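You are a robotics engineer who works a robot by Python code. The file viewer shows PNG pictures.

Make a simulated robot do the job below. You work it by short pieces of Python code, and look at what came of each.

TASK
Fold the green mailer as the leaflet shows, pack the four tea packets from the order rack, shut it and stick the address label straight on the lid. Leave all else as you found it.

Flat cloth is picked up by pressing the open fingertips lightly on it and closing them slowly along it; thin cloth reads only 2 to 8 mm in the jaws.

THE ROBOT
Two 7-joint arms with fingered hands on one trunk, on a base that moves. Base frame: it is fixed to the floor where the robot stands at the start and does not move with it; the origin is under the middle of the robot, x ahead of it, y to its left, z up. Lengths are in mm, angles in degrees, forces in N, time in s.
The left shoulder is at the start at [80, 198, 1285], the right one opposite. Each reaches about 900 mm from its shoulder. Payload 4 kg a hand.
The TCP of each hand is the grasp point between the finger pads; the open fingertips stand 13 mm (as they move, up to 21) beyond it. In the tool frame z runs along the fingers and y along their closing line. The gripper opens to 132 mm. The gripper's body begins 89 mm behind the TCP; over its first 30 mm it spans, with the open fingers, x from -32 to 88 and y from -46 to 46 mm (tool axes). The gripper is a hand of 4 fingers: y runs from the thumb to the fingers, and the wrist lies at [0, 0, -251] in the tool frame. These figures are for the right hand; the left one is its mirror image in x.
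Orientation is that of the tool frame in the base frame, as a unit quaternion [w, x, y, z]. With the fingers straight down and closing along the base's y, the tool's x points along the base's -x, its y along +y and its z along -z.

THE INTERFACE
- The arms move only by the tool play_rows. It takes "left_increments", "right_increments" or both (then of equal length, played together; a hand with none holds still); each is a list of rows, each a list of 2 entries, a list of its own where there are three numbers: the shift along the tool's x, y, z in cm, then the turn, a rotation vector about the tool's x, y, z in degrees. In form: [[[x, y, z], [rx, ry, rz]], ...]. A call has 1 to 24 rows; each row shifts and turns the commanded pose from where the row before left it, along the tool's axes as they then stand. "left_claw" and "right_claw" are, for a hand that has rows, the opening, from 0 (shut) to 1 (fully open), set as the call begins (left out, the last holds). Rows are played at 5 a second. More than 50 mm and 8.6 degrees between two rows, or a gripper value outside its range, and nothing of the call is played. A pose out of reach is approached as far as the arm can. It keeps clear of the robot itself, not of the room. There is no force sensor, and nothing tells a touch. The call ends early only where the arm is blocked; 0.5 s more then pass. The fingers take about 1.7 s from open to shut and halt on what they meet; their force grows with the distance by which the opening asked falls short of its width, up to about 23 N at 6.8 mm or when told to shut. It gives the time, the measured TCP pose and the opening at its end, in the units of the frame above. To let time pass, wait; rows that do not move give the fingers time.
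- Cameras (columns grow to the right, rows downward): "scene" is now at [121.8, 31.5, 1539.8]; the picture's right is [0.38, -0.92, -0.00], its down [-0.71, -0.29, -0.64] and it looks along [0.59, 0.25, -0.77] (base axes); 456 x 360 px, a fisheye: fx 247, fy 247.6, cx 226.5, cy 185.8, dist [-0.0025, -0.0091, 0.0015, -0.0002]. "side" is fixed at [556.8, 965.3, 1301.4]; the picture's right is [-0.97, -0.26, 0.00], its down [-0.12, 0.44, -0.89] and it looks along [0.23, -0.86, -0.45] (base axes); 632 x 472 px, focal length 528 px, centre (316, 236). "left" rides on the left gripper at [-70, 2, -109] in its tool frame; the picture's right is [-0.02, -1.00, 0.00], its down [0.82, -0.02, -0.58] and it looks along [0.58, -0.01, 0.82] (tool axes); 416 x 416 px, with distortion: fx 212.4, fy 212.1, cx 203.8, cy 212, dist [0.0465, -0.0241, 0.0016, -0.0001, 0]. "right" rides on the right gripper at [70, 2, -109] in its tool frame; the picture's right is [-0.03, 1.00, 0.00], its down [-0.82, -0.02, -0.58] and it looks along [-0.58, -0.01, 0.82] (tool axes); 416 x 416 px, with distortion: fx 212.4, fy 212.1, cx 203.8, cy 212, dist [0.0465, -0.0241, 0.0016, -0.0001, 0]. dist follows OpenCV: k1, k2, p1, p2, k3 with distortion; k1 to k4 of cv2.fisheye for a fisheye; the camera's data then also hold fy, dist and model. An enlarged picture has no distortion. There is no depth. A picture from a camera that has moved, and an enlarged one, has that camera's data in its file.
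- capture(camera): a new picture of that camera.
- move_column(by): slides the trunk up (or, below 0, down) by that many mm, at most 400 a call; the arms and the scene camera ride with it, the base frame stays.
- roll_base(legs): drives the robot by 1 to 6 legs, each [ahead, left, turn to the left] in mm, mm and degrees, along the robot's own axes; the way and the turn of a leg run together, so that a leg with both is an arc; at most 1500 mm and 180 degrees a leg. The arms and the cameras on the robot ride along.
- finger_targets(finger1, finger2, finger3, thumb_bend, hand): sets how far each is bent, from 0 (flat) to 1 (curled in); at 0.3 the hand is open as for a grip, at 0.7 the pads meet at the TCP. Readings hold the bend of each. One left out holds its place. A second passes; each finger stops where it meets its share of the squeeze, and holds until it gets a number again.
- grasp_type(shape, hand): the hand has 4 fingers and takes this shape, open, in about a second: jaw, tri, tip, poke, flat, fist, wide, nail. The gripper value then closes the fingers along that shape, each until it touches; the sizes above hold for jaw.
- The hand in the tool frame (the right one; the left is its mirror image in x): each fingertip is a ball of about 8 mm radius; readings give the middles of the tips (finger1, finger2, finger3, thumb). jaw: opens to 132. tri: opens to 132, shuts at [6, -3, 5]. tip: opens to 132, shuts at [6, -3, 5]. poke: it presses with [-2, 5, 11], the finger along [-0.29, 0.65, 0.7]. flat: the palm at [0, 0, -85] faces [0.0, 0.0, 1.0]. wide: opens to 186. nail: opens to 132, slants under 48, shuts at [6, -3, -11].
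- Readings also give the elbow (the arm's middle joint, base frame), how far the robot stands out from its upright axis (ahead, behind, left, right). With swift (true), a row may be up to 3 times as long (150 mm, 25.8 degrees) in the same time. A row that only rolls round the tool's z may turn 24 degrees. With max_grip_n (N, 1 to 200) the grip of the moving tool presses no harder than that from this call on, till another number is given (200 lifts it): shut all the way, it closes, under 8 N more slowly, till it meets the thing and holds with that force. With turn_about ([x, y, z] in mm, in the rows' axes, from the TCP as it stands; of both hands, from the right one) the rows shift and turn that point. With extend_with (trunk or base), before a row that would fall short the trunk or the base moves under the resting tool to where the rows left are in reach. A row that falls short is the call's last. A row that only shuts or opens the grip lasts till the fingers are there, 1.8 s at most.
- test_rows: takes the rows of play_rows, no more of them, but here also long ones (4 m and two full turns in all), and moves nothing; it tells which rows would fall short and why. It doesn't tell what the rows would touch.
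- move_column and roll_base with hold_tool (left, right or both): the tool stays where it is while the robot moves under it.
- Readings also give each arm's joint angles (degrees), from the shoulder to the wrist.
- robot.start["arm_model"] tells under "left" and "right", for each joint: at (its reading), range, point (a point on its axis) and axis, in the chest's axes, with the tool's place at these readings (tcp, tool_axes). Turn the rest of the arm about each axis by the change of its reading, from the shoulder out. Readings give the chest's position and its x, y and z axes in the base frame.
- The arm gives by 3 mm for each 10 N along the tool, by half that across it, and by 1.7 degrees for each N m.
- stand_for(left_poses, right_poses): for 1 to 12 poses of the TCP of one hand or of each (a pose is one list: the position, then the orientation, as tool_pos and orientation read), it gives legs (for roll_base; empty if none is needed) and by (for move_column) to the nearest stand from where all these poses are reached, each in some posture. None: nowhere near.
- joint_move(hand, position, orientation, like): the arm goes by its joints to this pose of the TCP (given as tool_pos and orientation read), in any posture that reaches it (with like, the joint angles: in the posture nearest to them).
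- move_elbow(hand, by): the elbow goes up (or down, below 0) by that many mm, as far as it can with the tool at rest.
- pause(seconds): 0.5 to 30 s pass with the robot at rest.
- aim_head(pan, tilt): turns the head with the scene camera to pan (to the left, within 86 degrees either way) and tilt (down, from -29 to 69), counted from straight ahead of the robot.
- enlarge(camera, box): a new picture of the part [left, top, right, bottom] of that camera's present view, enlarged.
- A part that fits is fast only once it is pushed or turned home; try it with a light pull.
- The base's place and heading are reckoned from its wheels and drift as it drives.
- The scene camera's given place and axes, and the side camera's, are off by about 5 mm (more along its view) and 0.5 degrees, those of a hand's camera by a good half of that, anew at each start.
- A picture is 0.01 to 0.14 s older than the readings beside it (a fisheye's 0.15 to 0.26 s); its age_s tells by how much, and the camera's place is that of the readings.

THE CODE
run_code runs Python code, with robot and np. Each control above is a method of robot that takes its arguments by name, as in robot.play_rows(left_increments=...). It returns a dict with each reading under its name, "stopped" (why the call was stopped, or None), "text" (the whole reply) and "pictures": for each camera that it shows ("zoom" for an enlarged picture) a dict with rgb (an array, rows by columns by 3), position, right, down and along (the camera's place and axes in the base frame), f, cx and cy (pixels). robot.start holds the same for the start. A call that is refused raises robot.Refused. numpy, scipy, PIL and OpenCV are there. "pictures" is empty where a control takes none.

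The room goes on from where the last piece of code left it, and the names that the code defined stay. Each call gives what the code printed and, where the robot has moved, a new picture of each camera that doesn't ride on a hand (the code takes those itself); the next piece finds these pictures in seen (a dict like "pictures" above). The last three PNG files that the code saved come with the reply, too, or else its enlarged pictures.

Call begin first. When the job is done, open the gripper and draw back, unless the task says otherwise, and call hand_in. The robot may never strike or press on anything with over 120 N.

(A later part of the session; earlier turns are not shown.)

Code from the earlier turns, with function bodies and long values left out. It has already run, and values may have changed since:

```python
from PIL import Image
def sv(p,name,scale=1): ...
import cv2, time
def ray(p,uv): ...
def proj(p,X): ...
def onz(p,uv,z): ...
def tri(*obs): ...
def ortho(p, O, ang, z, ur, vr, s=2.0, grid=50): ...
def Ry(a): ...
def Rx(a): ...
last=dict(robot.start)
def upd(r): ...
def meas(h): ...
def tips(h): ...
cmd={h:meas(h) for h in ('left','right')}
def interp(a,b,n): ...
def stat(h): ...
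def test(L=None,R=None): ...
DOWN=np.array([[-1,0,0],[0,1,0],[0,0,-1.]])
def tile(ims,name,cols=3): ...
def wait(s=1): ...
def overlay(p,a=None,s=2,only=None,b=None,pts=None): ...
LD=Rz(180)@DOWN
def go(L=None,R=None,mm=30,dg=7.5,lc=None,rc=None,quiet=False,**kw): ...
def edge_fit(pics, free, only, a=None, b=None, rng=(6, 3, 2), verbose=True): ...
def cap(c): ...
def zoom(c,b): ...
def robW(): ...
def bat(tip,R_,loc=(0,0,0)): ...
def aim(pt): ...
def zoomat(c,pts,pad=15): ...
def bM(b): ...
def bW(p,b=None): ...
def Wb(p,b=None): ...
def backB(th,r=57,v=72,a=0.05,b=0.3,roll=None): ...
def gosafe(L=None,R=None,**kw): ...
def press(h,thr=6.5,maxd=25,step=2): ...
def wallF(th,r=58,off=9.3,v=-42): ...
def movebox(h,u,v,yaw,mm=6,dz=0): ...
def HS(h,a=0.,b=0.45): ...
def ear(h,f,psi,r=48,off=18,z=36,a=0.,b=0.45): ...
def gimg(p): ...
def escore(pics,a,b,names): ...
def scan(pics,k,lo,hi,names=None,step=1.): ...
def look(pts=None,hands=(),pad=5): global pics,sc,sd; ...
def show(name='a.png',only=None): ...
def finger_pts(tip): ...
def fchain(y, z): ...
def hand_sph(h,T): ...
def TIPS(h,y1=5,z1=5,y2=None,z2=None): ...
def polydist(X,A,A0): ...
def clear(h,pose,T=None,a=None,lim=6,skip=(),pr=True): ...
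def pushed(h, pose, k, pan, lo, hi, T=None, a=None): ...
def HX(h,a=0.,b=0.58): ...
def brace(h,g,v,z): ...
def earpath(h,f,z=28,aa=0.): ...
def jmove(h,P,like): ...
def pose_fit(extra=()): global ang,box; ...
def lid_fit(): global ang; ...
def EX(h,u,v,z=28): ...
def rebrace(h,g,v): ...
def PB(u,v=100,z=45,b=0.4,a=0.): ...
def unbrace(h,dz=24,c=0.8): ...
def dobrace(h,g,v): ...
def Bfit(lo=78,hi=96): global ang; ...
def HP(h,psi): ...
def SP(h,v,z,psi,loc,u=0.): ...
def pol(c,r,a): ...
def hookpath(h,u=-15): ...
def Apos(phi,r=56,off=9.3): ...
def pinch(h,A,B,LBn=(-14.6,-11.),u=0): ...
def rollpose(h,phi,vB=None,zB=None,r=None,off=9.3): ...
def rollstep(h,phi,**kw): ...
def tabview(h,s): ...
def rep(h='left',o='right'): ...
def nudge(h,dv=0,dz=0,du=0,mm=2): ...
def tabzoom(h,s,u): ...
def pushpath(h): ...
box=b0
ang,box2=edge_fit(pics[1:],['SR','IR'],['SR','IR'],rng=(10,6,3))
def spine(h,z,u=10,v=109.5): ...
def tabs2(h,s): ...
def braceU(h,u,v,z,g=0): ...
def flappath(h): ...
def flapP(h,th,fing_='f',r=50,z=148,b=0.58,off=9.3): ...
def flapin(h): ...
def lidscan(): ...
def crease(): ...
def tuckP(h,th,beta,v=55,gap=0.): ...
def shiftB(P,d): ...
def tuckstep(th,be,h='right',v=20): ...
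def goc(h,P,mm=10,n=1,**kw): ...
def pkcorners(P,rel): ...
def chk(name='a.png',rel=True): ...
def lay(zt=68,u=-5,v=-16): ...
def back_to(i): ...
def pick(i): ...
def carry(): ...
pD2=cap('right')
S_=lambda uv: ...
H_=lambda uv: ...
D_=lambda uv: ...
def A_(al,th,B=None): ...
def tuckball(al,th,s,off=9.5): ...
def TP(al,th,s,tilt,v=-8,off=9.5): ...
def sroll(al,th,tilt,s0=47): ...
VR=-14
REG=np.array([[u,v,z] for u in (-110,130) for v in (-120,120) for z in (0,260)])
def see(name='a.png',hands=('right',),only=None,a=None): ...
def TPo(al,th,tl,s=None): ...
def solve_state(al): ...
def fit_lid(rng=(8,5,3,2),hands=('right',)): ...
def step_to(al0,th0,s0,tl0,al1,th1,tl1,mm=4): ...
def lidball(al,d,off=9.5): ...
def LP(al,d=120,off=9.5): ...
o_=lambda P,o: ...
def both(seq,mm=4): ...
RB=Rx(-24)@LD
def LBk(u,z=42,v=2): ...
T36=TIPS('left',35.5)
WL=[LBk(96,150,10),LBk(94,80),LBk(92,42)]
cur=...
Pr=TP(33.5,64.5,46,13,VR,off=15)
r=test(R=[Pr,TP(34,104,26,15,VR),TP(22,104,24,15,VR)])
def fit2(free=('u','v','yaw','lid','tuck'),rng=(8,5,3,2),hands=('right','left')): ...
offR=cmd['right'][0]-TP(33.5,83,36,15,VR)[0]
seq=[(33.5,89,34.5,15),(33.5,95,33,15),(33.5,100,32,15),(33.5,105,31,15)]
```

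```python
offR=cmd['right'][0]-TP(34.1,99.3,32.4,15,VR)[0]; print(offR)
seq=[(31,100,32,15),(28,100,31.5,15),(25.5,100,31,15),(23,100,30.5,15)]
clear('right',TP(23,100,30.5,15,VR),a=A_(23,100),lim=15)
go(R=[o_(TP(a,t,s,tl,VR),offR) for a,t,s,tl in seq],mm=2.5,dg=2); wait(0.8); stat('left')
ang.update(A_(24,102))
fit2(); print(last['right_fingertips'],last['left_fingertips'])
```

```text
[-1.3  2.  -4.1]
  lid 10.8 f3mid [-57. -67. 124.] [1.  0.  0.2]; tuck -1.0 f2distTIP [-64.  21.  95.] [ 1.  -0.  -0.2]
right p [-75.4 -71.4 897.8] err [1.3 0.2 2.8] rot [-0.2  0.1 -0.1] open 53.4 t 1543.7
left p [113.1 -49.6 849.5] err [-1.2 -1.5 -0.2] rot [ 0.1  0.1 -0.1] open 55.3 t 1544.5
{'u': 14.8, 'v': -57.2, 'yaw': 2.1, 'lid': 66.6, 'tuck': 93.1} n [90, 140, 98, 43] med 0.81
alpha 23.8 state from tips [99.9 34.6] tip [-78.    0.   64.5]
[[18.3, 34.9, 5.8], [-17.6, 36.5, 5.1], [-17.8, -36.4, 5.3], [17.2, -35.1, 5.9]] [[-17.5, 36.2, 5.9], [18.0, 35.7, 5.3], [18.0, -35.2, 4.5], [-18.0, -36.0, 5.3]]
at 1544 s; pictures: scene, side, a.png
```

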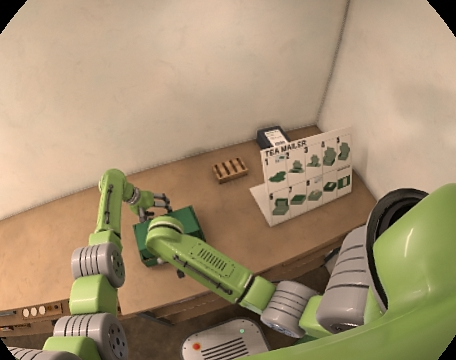

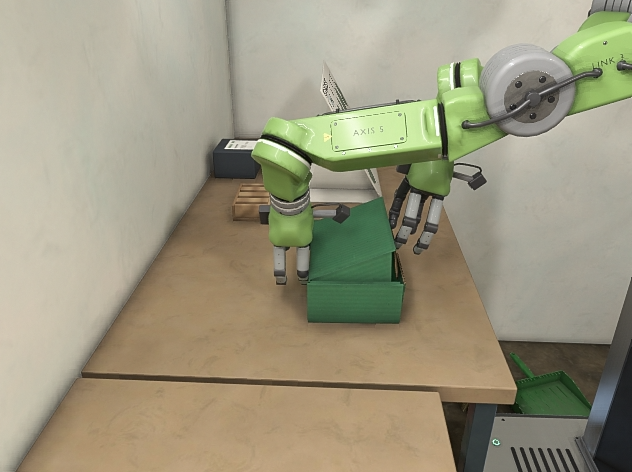

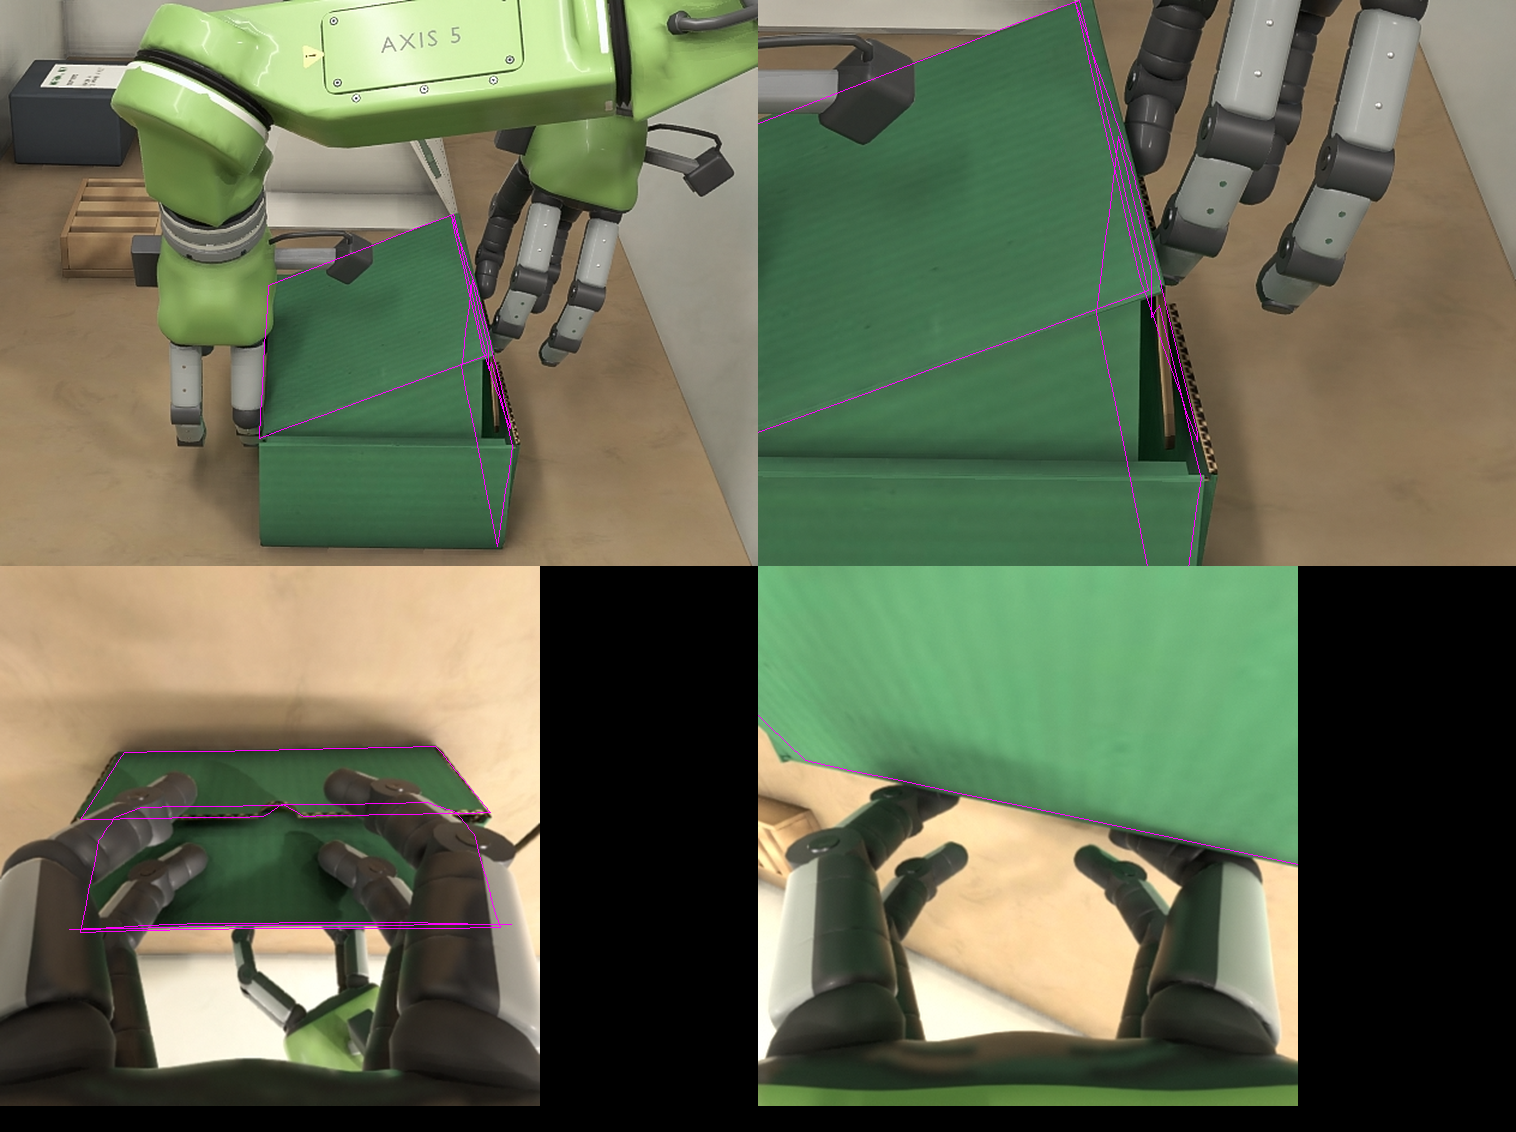

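```python
offR=cmd['right'][0]-TP(23.8,99.9,34.6,15,VR)[0]; print(offR)
print(clear('right',TP(19,99,34,15,VR),a=A_(19,99),lim=15,pr=False))
go(R=[o_(TP(a,t,s,tl,VR),offR) for a,t,s,tl in [(21.4,99.5,34.3,15),(19,99,34,15)]],mm=2.5,dg=2,quiet=True)
print(Wb(tips('right')))
go(R=[shiftB(cmd['right'],[-6,0,-1.5]),shiftB(cmd['right'],[-16,0,0])],mm=2,dg=2); wait(1.0)
ang.update(A_(19,97))
fit2(free=('u','v','yaw','lid'))
```

```text
[-1.   2.8 -2.2]
{'F': (3.9, 'f3distTIP', array([-76., -50.,  70.]), array([-0.1,  0. , -1. ])), 'lid': (11.3, 'f3mid', array([-60., -69., 115.]), array([ 1. , -0. ,  0.2])), 'tuck': (-1.0, 'f3distTIP', array([-66., -50.,  81.]), array([ 1. ,  0. , -0.2]))}
[[-109.2   23.    73.6]
 [ -75.2   23.2   83.7]
 [ -74.5  -46.8   83.4]
 [-108.2  -47.    73.9]]
right p [-91.8 -71.6 886.6] err [2.9 0.7 3. ] rot [-0.2  0.1 -0.1] open 53.6 t 1548.4
{'u': 13.2, 'v': -56.0, 'yaw': 2.2, 'lid': 70.3} n [84, 162, 103, 45] med 0.73
alpha 20.1 state from tips [81.9 42.9] tip [-73.    0.   53.7]
at 1549 s; pictures: scene, side, a.png
```

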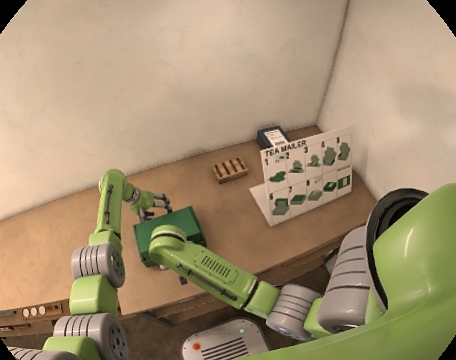

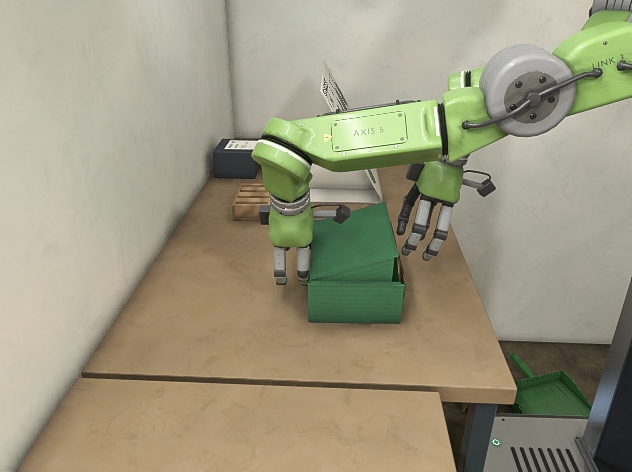

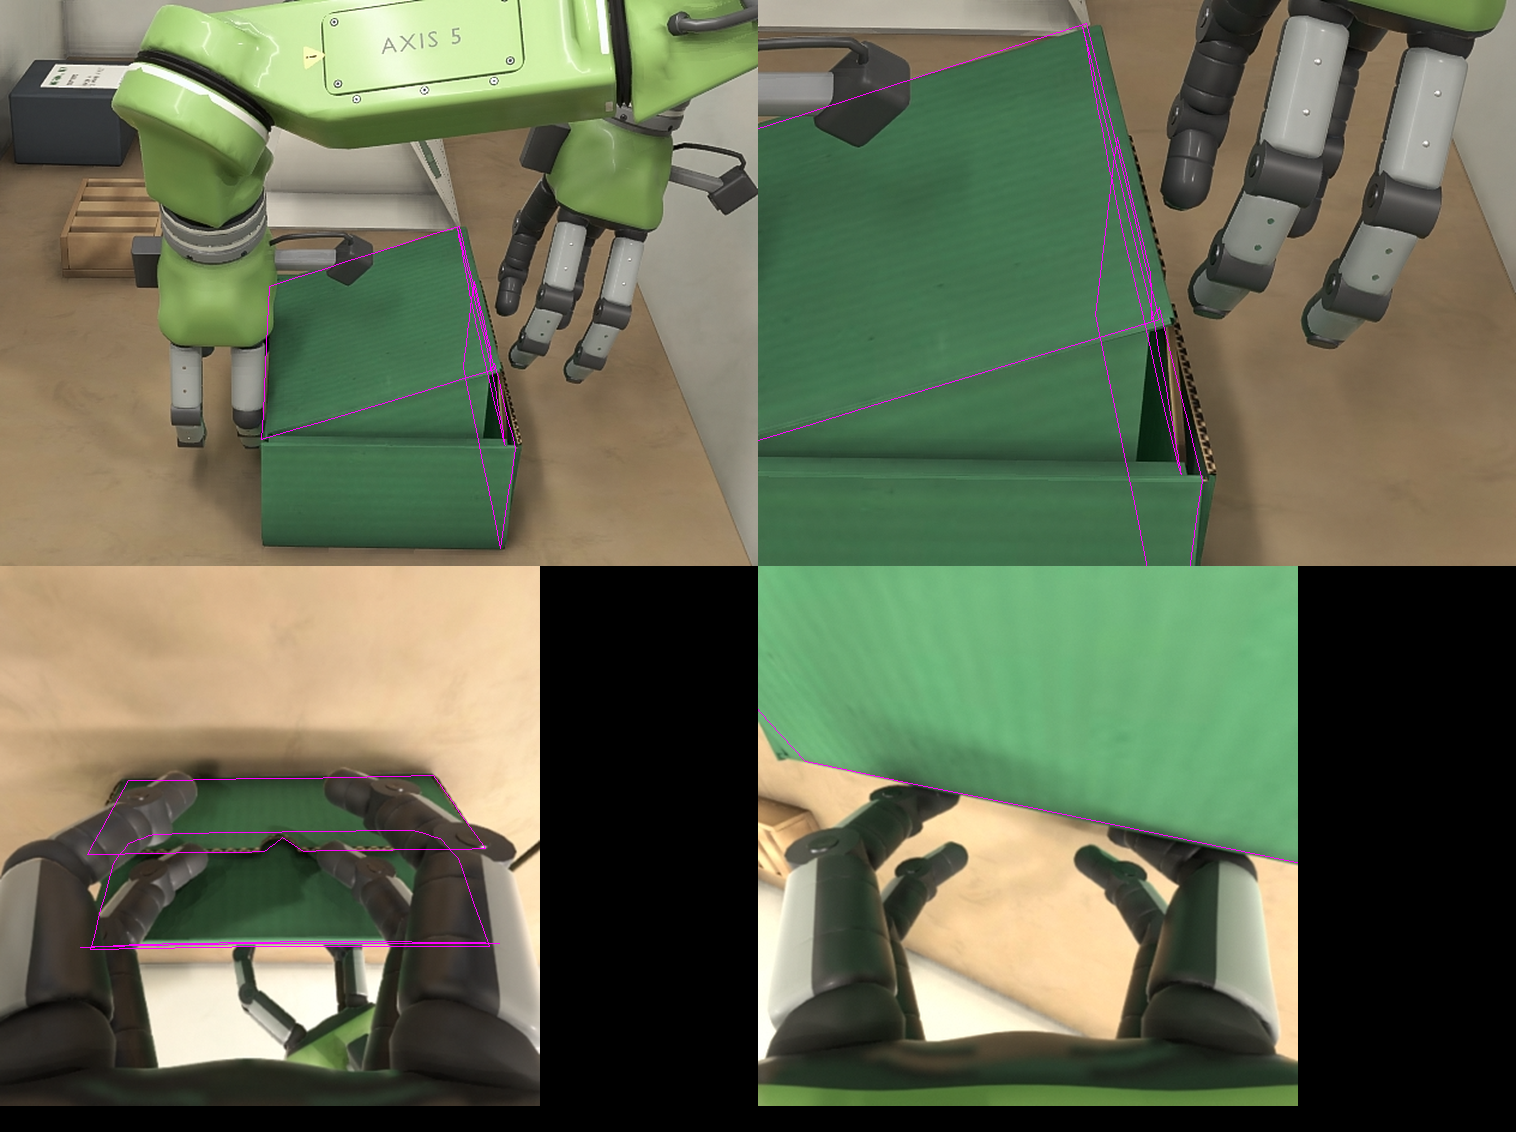

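```python
go(L=[shiftB(cmd['left'],[8,0,0])],mm=4,quiet=True)
go(L=[shiftB(cmd['left'],[6,20,90]),(np.array([190,130,1010.]),Rx(-20)@Ry(-15)@LD)],mm=20,quiet=True)
def RPs(al,d=127,off=9.5,v=0): return bat(lidball(al,d,off)+[0,v,0],DOWN,[18,0,5])
W=[shiftB(cmd['right'],[-5,0,62]),shiftB(RPs(20),[-10,0,25]),shiftB(RPs(20),[0,0,8])]
cur=cmd['right']
for P in W:
    for Q in interp(cur,P,3): clear('right',Q,lim=8)
    cur=P
go(R=W[:2],mm=14,dg=4,quiet=True); goc('right',W[2],mm=6)
offR=cmd['right'][0]-meas('right')[0]; print(offR)
for a in (17,13,9,6,3):
    go(R=[o_(RPs(a,127-(20-a)*0.14),offR)],mm=3,quiet=True); print(a,meas('right')[0]-cmd['right'][0]+offR,Wb(tips('right'))[:,2])
wait(0.5); ang.update(A_(3,92)); fit2(free=('u','v','yaw','lid'),hands=('right',))
```

```text
lid 5.3 f1distTIP [-49.  35. 114.] [-0.3 -0.  -0.9]
right at [-10.1 -56.3 934.4] resid [ 2.1  0.6 -1.5]
[-3.6 -0.4 -1.2]
17 [-0.1  0.3  1.2] [115.6 115.5 114.8 114.4]
13 [-0.5 -1.   2.9] [108.8 108.7 108.  107.6]
9 [-1.6 -0.5  1.6] [98.9 98.8 98.1 97.7]
6 [-0.8 -1.1  2.3] [93.1 93.  92.3 91.9]
3 [-0.7 -0.5  2.2] [86.4 86.3 85.6 85.2]
{'u': 12.1, 'v': -55.8, 'yaw': 2.2, 'lid': 81.7} n [204, 91, 102] med 0.7
alpha 8.7 state from tips [192.4  50.7] tip [-72.8   0.   25.5]
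at 1565 s; pictures: scene, side, a.png
```

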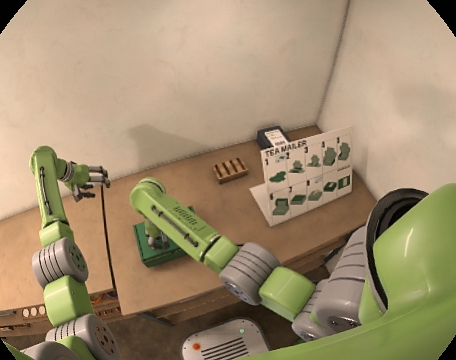

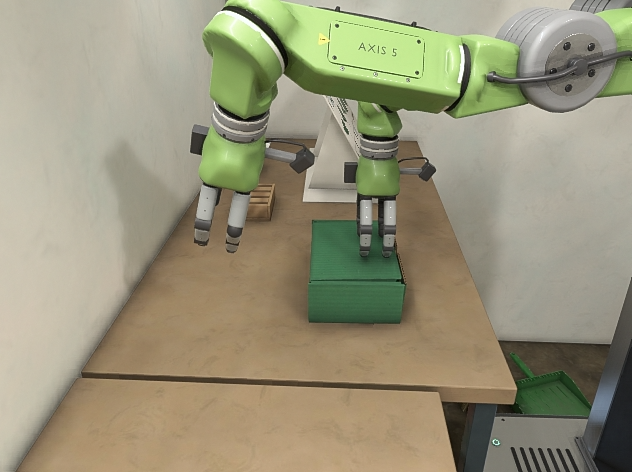

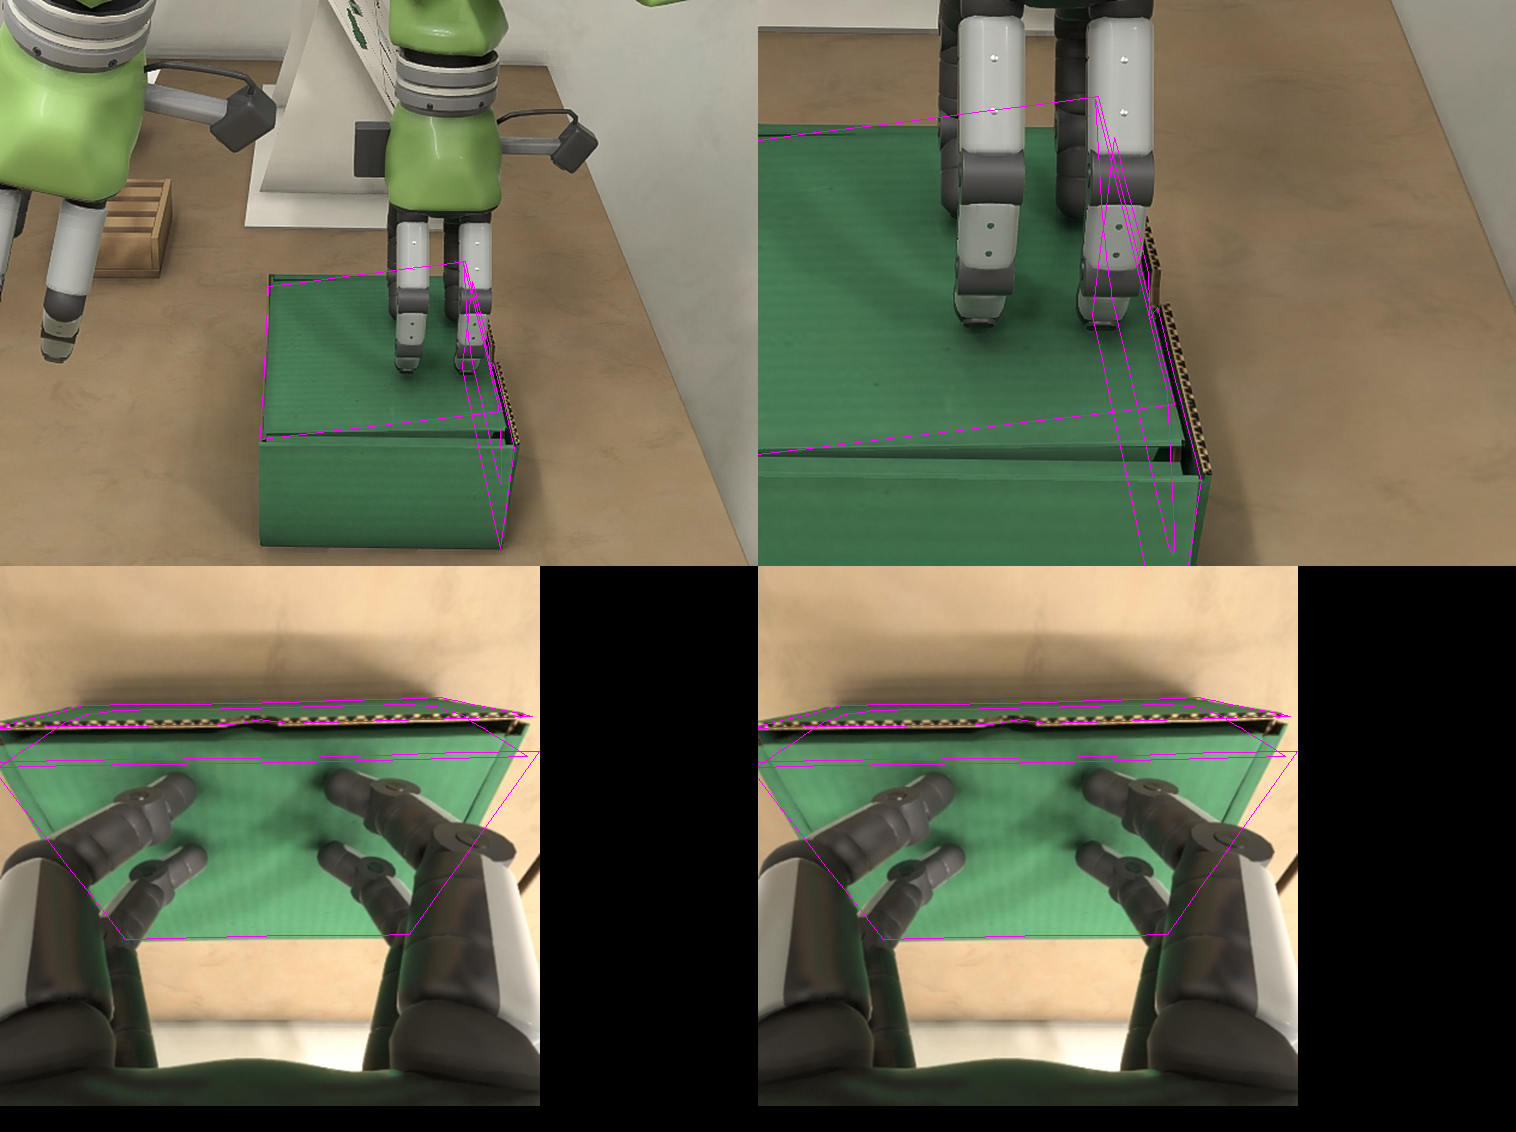

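```python
box.update(u=12.5,v=-56,yaw=2.2); ang.update(A_(2.5,92))
for k in range(9):
    go(R=[shiftB(cmd['right'],[0,0,-1.5])],mm=3,quiet=True)
    e=meas('right')[0]-cmd['right'][0]+offR; ft=np.array(last['right_fingertips'])
    print(k,e,Wb(tips('right'))[:,2],ft[:,2],ft[:,1])
    if e[2]>4.5 or ft[:,2].min()<2.5: break
zs=zoomat('side',bW(np.array([[u,v,z] for u in (-85,85) for v in (0,115) for z in (30,100)])),4)
go(R=[shiftB(cmd['right'],[0,0,10])],mm=3,quiet=True); go(R=[shiftB(cmd['right'],[0,0,25])],mm=8,quiet=True); wait(1.0)
zs2=zoomat('side',bW(np.array([[u,v,z] for u in (-85,85) for v in (0,115) for z in (30,100)])),4)
tile([zs,zs2,cap('right')],'a.png',3)
```

```text
0 [-1.3 -0.2  1.2] [83.8 83.8 83.1 82.7] [4.9 4.8 5.4 5.9] [ 35.5  35.1 -34.9 -35.1]
1 [-1.8 -0.8  1. ] [82.  82.1 81.5 82.1] [4.9 4.8 5.4 4.8] [ 35.5  35.1 -34.9 -34.4]
2 [-0.5 -0.8  2.2] [80.7 81.8 81.1 81.7] [6.  4.8 5.4 4.9] [ 35.4  35.1 -34.9 -35. ]
3 [-1.  -0.7  1.5] [80.1 79.5 79.1 79.6] [4.2 4.8 5.4 4.9] [ 34.8  35.1 -34.9 -35. ]
4 [-1.6 -0.9  1.5] [78.6 78.  77.6 78.1] [4.2 4.8 5.4 4.9] [ 34.8  35.1 -34.9 -35. ]
5 [-1.5 -1.2  2.8] [78.5 77.9 77.3 77.8] [4.2 4.8 5.4 4.9] [ 34.8  35.1 -34.9 -35. ]
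6 [-1.  -0.6  4.5] [78.6 78.2 77.6 77.9] [4.2 4.8 5.4 4.9] [ 34.8  35.1 -34.9 -35. ]
7 [-1.2 -1.4  6.3] [78.9 78.5 77.9 78.1] [4.2 4.8 5.4 4.9] [ 34.8  35.1 -34.9 -35. ]
at 1573 s; pictures: scene, side, a.png
```

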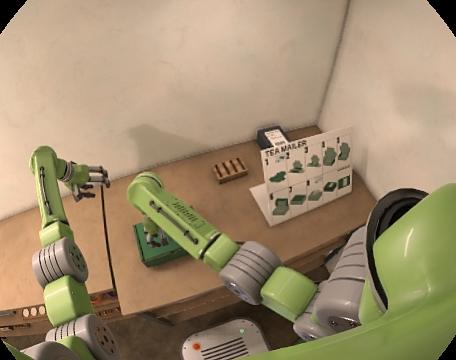

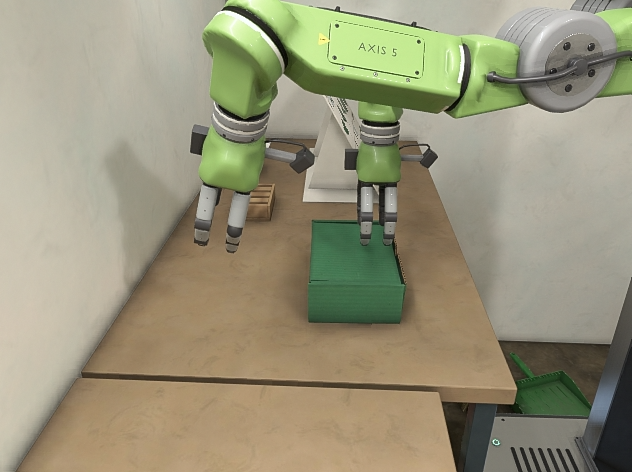

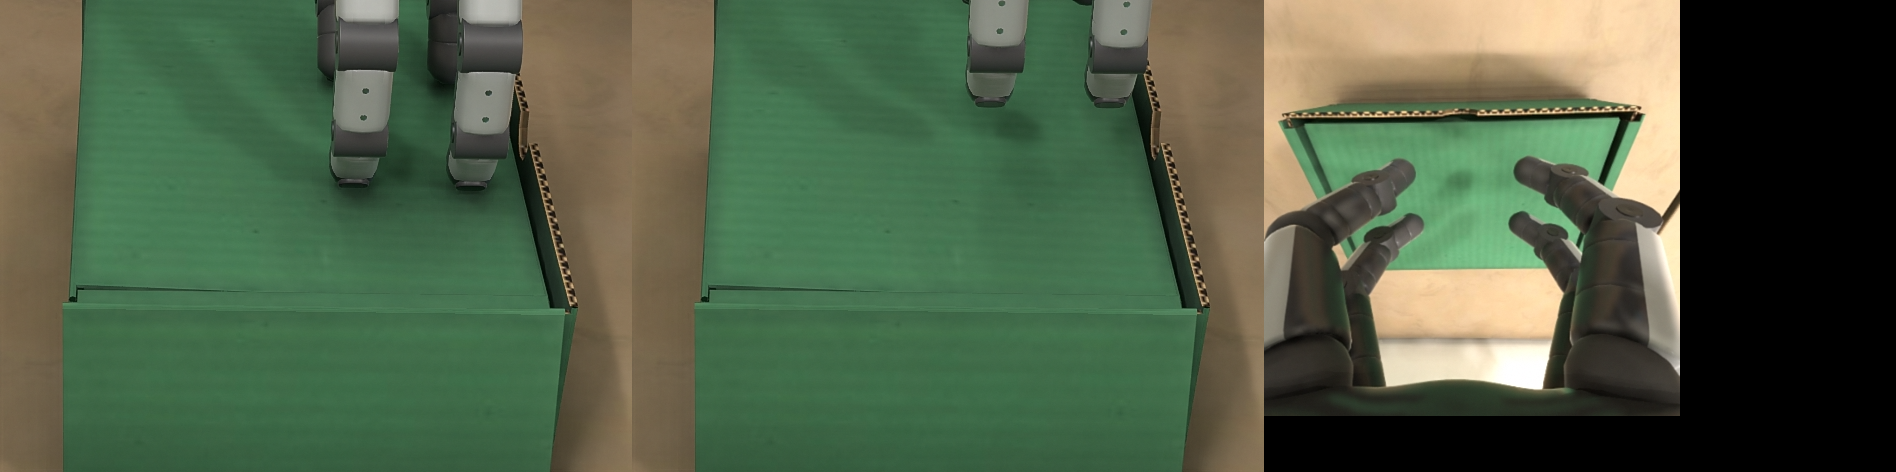

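```python
ang.update(A_(-1,90)); ang['F']=86
go(R=[shiftB(cmd['right'],[0,0,60])],mm=20,quiet=True)
aim([40,-640,900]); wait(0.5)
pL=zoomat('scene',np.array([[-63,-416,800],[94,-416,1068],[-63,-845,800],[94,-845,1068]]),4)
pD=zoomat('scene',np.array([[240,-560,800],[390,-690,880],[240,-690,880],[390,-560,880]]),4)
sD=zoomat('side',np.array([[240,-560,800],[390,-690,880],[240,-690,880],[390,-560,880]]),4)
pF=zoomat('scene',np.array([[-63,-600,800],[10,-600,920],[-63,-845,800],[10,-845,920]]),2)
tile([overlay(p,s=1.5,only=[]) for p in (pL,pF,pD,sD)],'a.png',2)
```

```text
at 1576 s; pictures: scene, side, a.png
```

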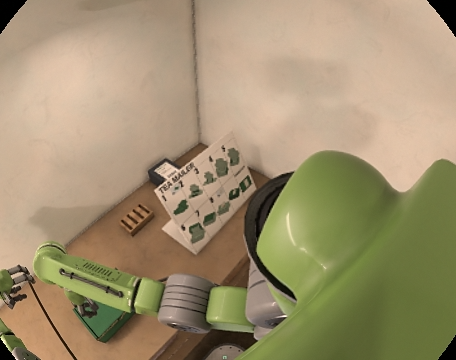

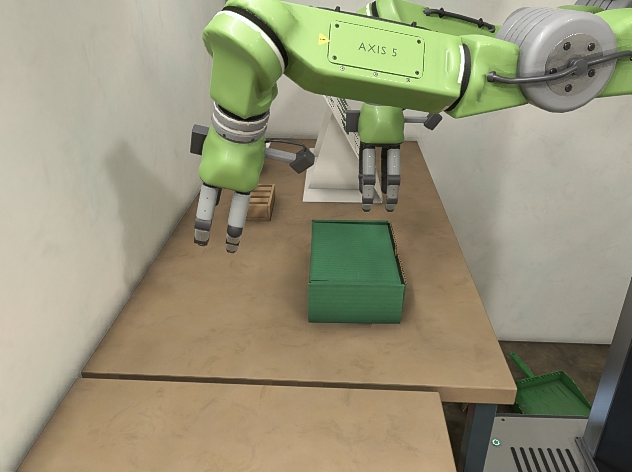

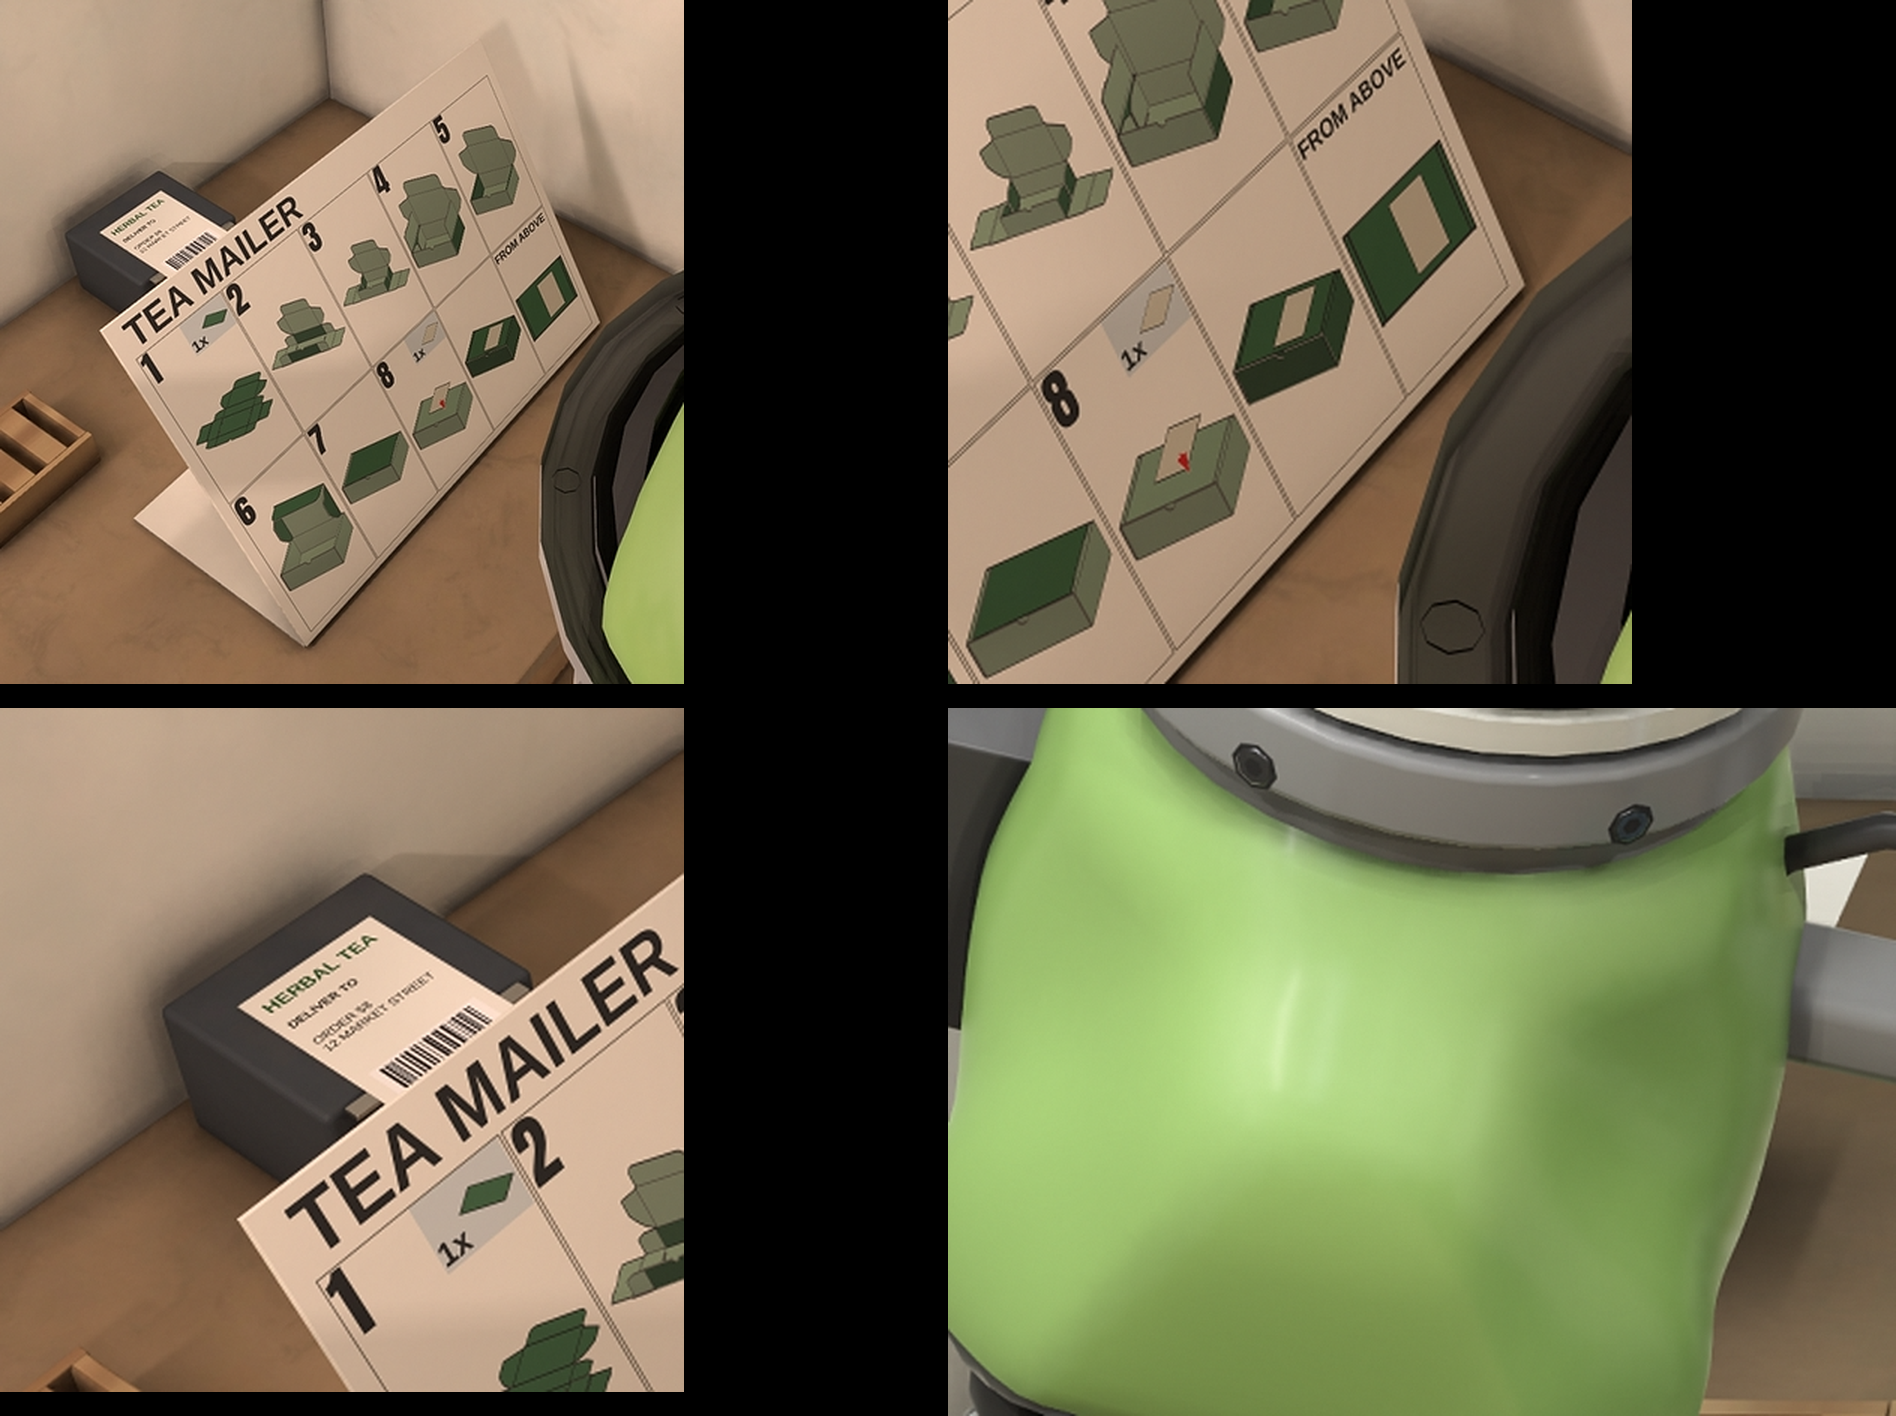

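```python
p=cap('scene'); 
o,d=ray(pF,(np.array([1410-948,235])+0.5)/1.5-0.5); c=proj(p,[o+d*800])[0]; print(c)
z=zoom('scene',[c[0]-18,c[1]-18,c[0]+18,c[1]+18])
f=z['rgb'].astype(np.float32); g=(f[...,1]-f[...,0])/(f.sum(2)+1); lum=f.mean(2)
m=(lum<95).astype(np.uint8); n,lab=cv2.connectedComponents(m); H,W_=m.shape
best=max(range(1,n),key=lambda k:((lab==k)&(g>0.02)).sum()); mm_=(lab==best).astype(np.uint8)
cs,hi=cv2.findContours(mm_,cv2.RETR_CCOMP,cv2.CHAIN_APPROX_NONE); cs=sorted(cs,key=cv2.contourArea,reverse=True)
qo=cv2.approxPolyDP(cs[0],8,True)[:,0]; qi=cv2.approxPolyDP(cs[1],8,True)[:,0]; print(qo,qi)
sv(z,'b.png',1.5)
r=test(L=[(np.array([20,300,1050.]),Rx(-10)@Ry(-8)@LD)])
go(L=[(np.array([-20,330,1050.]),Rx(-10)@Ry(-8)@LD)],mm=30)
```

```text
[245.7 184.3]
[[252 167]
 [187 231]
 [214 291]
 [276 225]] [[238 189]
 [258 233]
 [238 256]
 [217 211]]
every row is in reach
left fingertips at the last pose, as now bent (base frame): [[612.0, 496.0, 1050.0], [646.0, 505.0, 1055.0], [631.0, 573.0, 1043.0], [595.0, 565.0, 1037.0]]
left p [ -20.9  328.  1051.3] err [-0.9 -2.   1.3] rot [ 0.2  0.1 -0.1] open 55.1 t 1578.5
at 1579 s; pictures: scene, side, b.png
```

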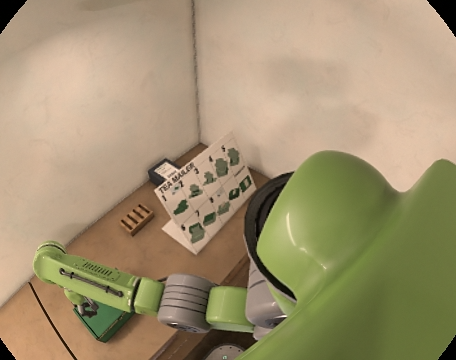

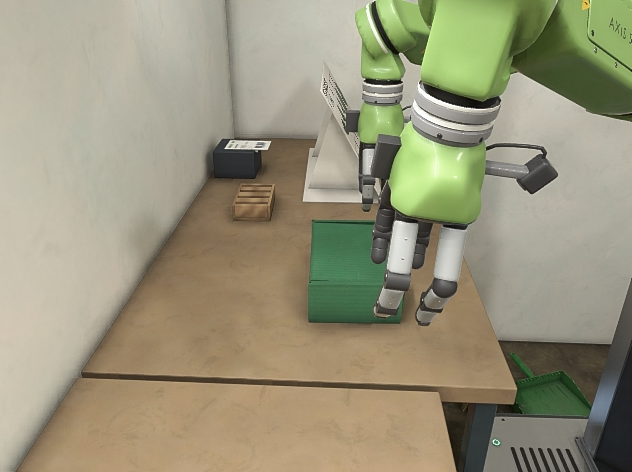

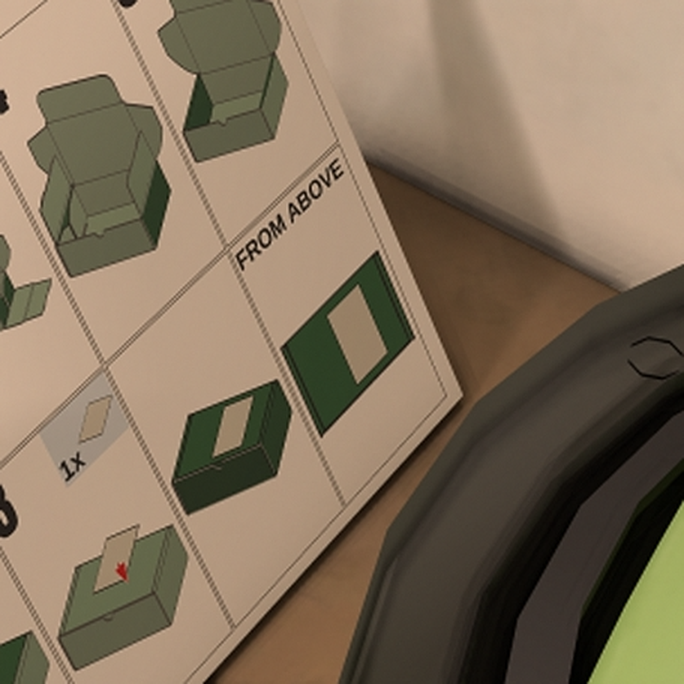

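```python
src=np.float32([[252,167],[187,231],[214,291],[276,225]]); dst=np.float32([[74,-116],[74,116],[-74,116],[-74,-116]])
Hm=cv2.getPerspectiveTransform(src,dst); q=cv2.perspectiveTransform(qi[None].astype(np.float32),Hm)[0]; print(q,q.mean(0))
Hs=cv2.getPerspectiveTransform(src,np.float32([[(140-v)*3,(100-u)*3] for u,v in dst]))
rect=Image.fromarray(cv2.warpPerspective(z['rgb'],Hs,(840,600),flags=cv2.INTER_CUBIC))
DR=np.array([[240,-560,800],[390,-690,880],[240,-690,880],[390,-560,880]])
sD=zoomat('side',DR,4); 
tile([rect,overlay(sD,s=1.5,only=[]),overlay(pD,s=1.5,only=[]),overlay(pD2,s=1.7,only=[])],'a.png',2)
```

```text
[[ 59.6 -54.6]
 [-54.1 -58.3]
 [-57.5  19. ]
 [ 57.6  22.7]] [  1.4 -17.8]
at 1579 s; pictures: a.png
```

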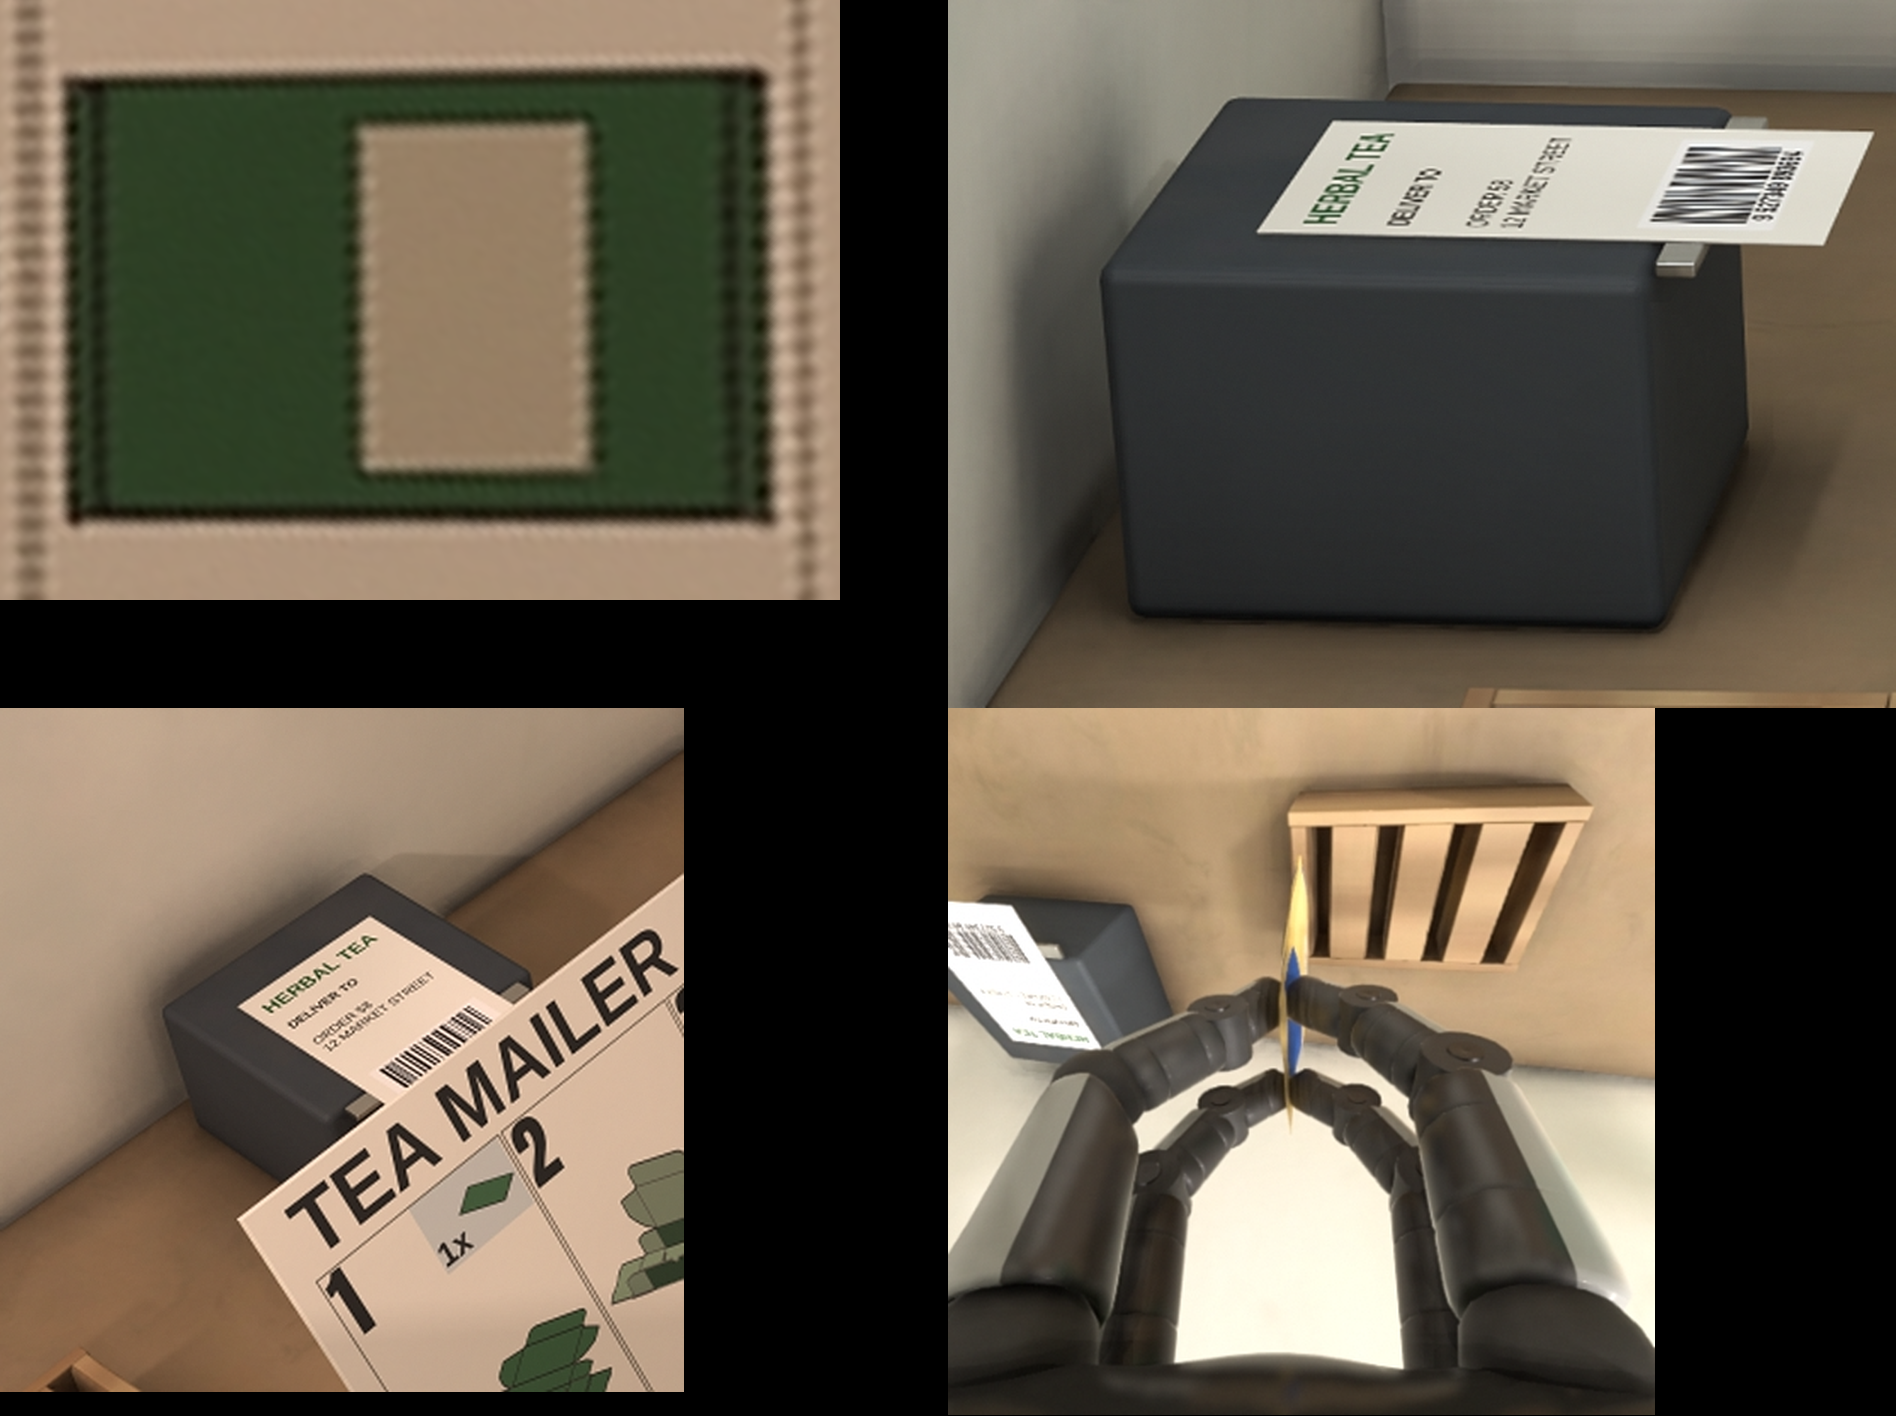

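```python
s_=lambda uv:(np.array(uv)-[948,0]+0.5)/1.5-0.5
c_=lambda uv:(np.array(uv)-[0,708]+0.5)/1.5-0.5
h_=lambda uv:(np.array(uv)-[948,708]+0.5)/1.7-0.5
print('BL',tri((sD,s_((1257,232))),(pD,c_((238,1005)))))
print('BR',tri((sD,s_((1334,121))),(pD,c_((370,917)))),tri((pD2,h_((1014,1039))),(pD,c_((370,917)))))
print('FL',tri((sD,s_((1826,245))),(pD2,h_((1014,906)))))
for zz in (874,876):
    print(zz,[np.round(onz(sD,s_(uv),zz),1).tolist() for uv in ((1257,232),(1334,121),(1874,132),(1826,245),(1657,262),(1697,262),(1650,280))])
    print(zz,[np.round(onz(pD,c_(uv),zz),1).tolist() for uv in ((238,1005),(370,917))],np.round(onz(pD2,h_((1014,906)),zz),1))
upd(robot.aim_head(pan=0.,tilt=69.)); wait(0.5); pb=cap('scene'); ps=cap('side')
(x,y),h=robW()
ims=[ortho(pb,(x,y),h,zz,(-100,450),(-400,400),s=1.0,grid=50) for zz in (250,350)]+[overlay(pb,s=2,only=[])]
tile(ims,'a.png',2); print(last['stands out'], robot.start.get('stands out'))
```

```text
BL (array([ 345.9, -585.7,  877.9]), [0.8, 0.8])
BR (array([ 345. , -660.9,  877.9]), [0.4, 0.4]) (array([ 341.8, -659.7,  879.5]), [1.7, 1.7])
FL (array([ 230.7, -586.7,  876.6]), [0.2, 0.2])
874 [[347.7, -595.8, 874.0], [347.3, -672.5, 874.0], [232.4, -672.6, 874.0], [232.1, -595.2, 874.0], [264.2, -581.9, 874.0], [256.3, -582.5, 874.0], [263.8, -570.5, 874.0]]
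874 [[350.8, -588.2, 874.0], [349.4, -663.6, 874.0]] [ 231.9 -589.5  874. ]
876 [[346.2, -589.5, 876.0], [345.8, -666.0, 876.0], [231.5, -666.0, 876.0], [231.2, -589.0, 876.0], [263.2, -575.8, 876.0], [255.3, -576.3, 876.0], [262.8, -564.4, 876.0]]
876 [[348.8, -587.1, 876.0], [347.5, -662.3, 876.0]] [ 230.8 -587.3  876. ]
[546.0, 275.0, 524.0, 289.0] [459.0, 275.0, 481.0, 315.0]
at 1581 s; pictures: scene, side, a.png
```

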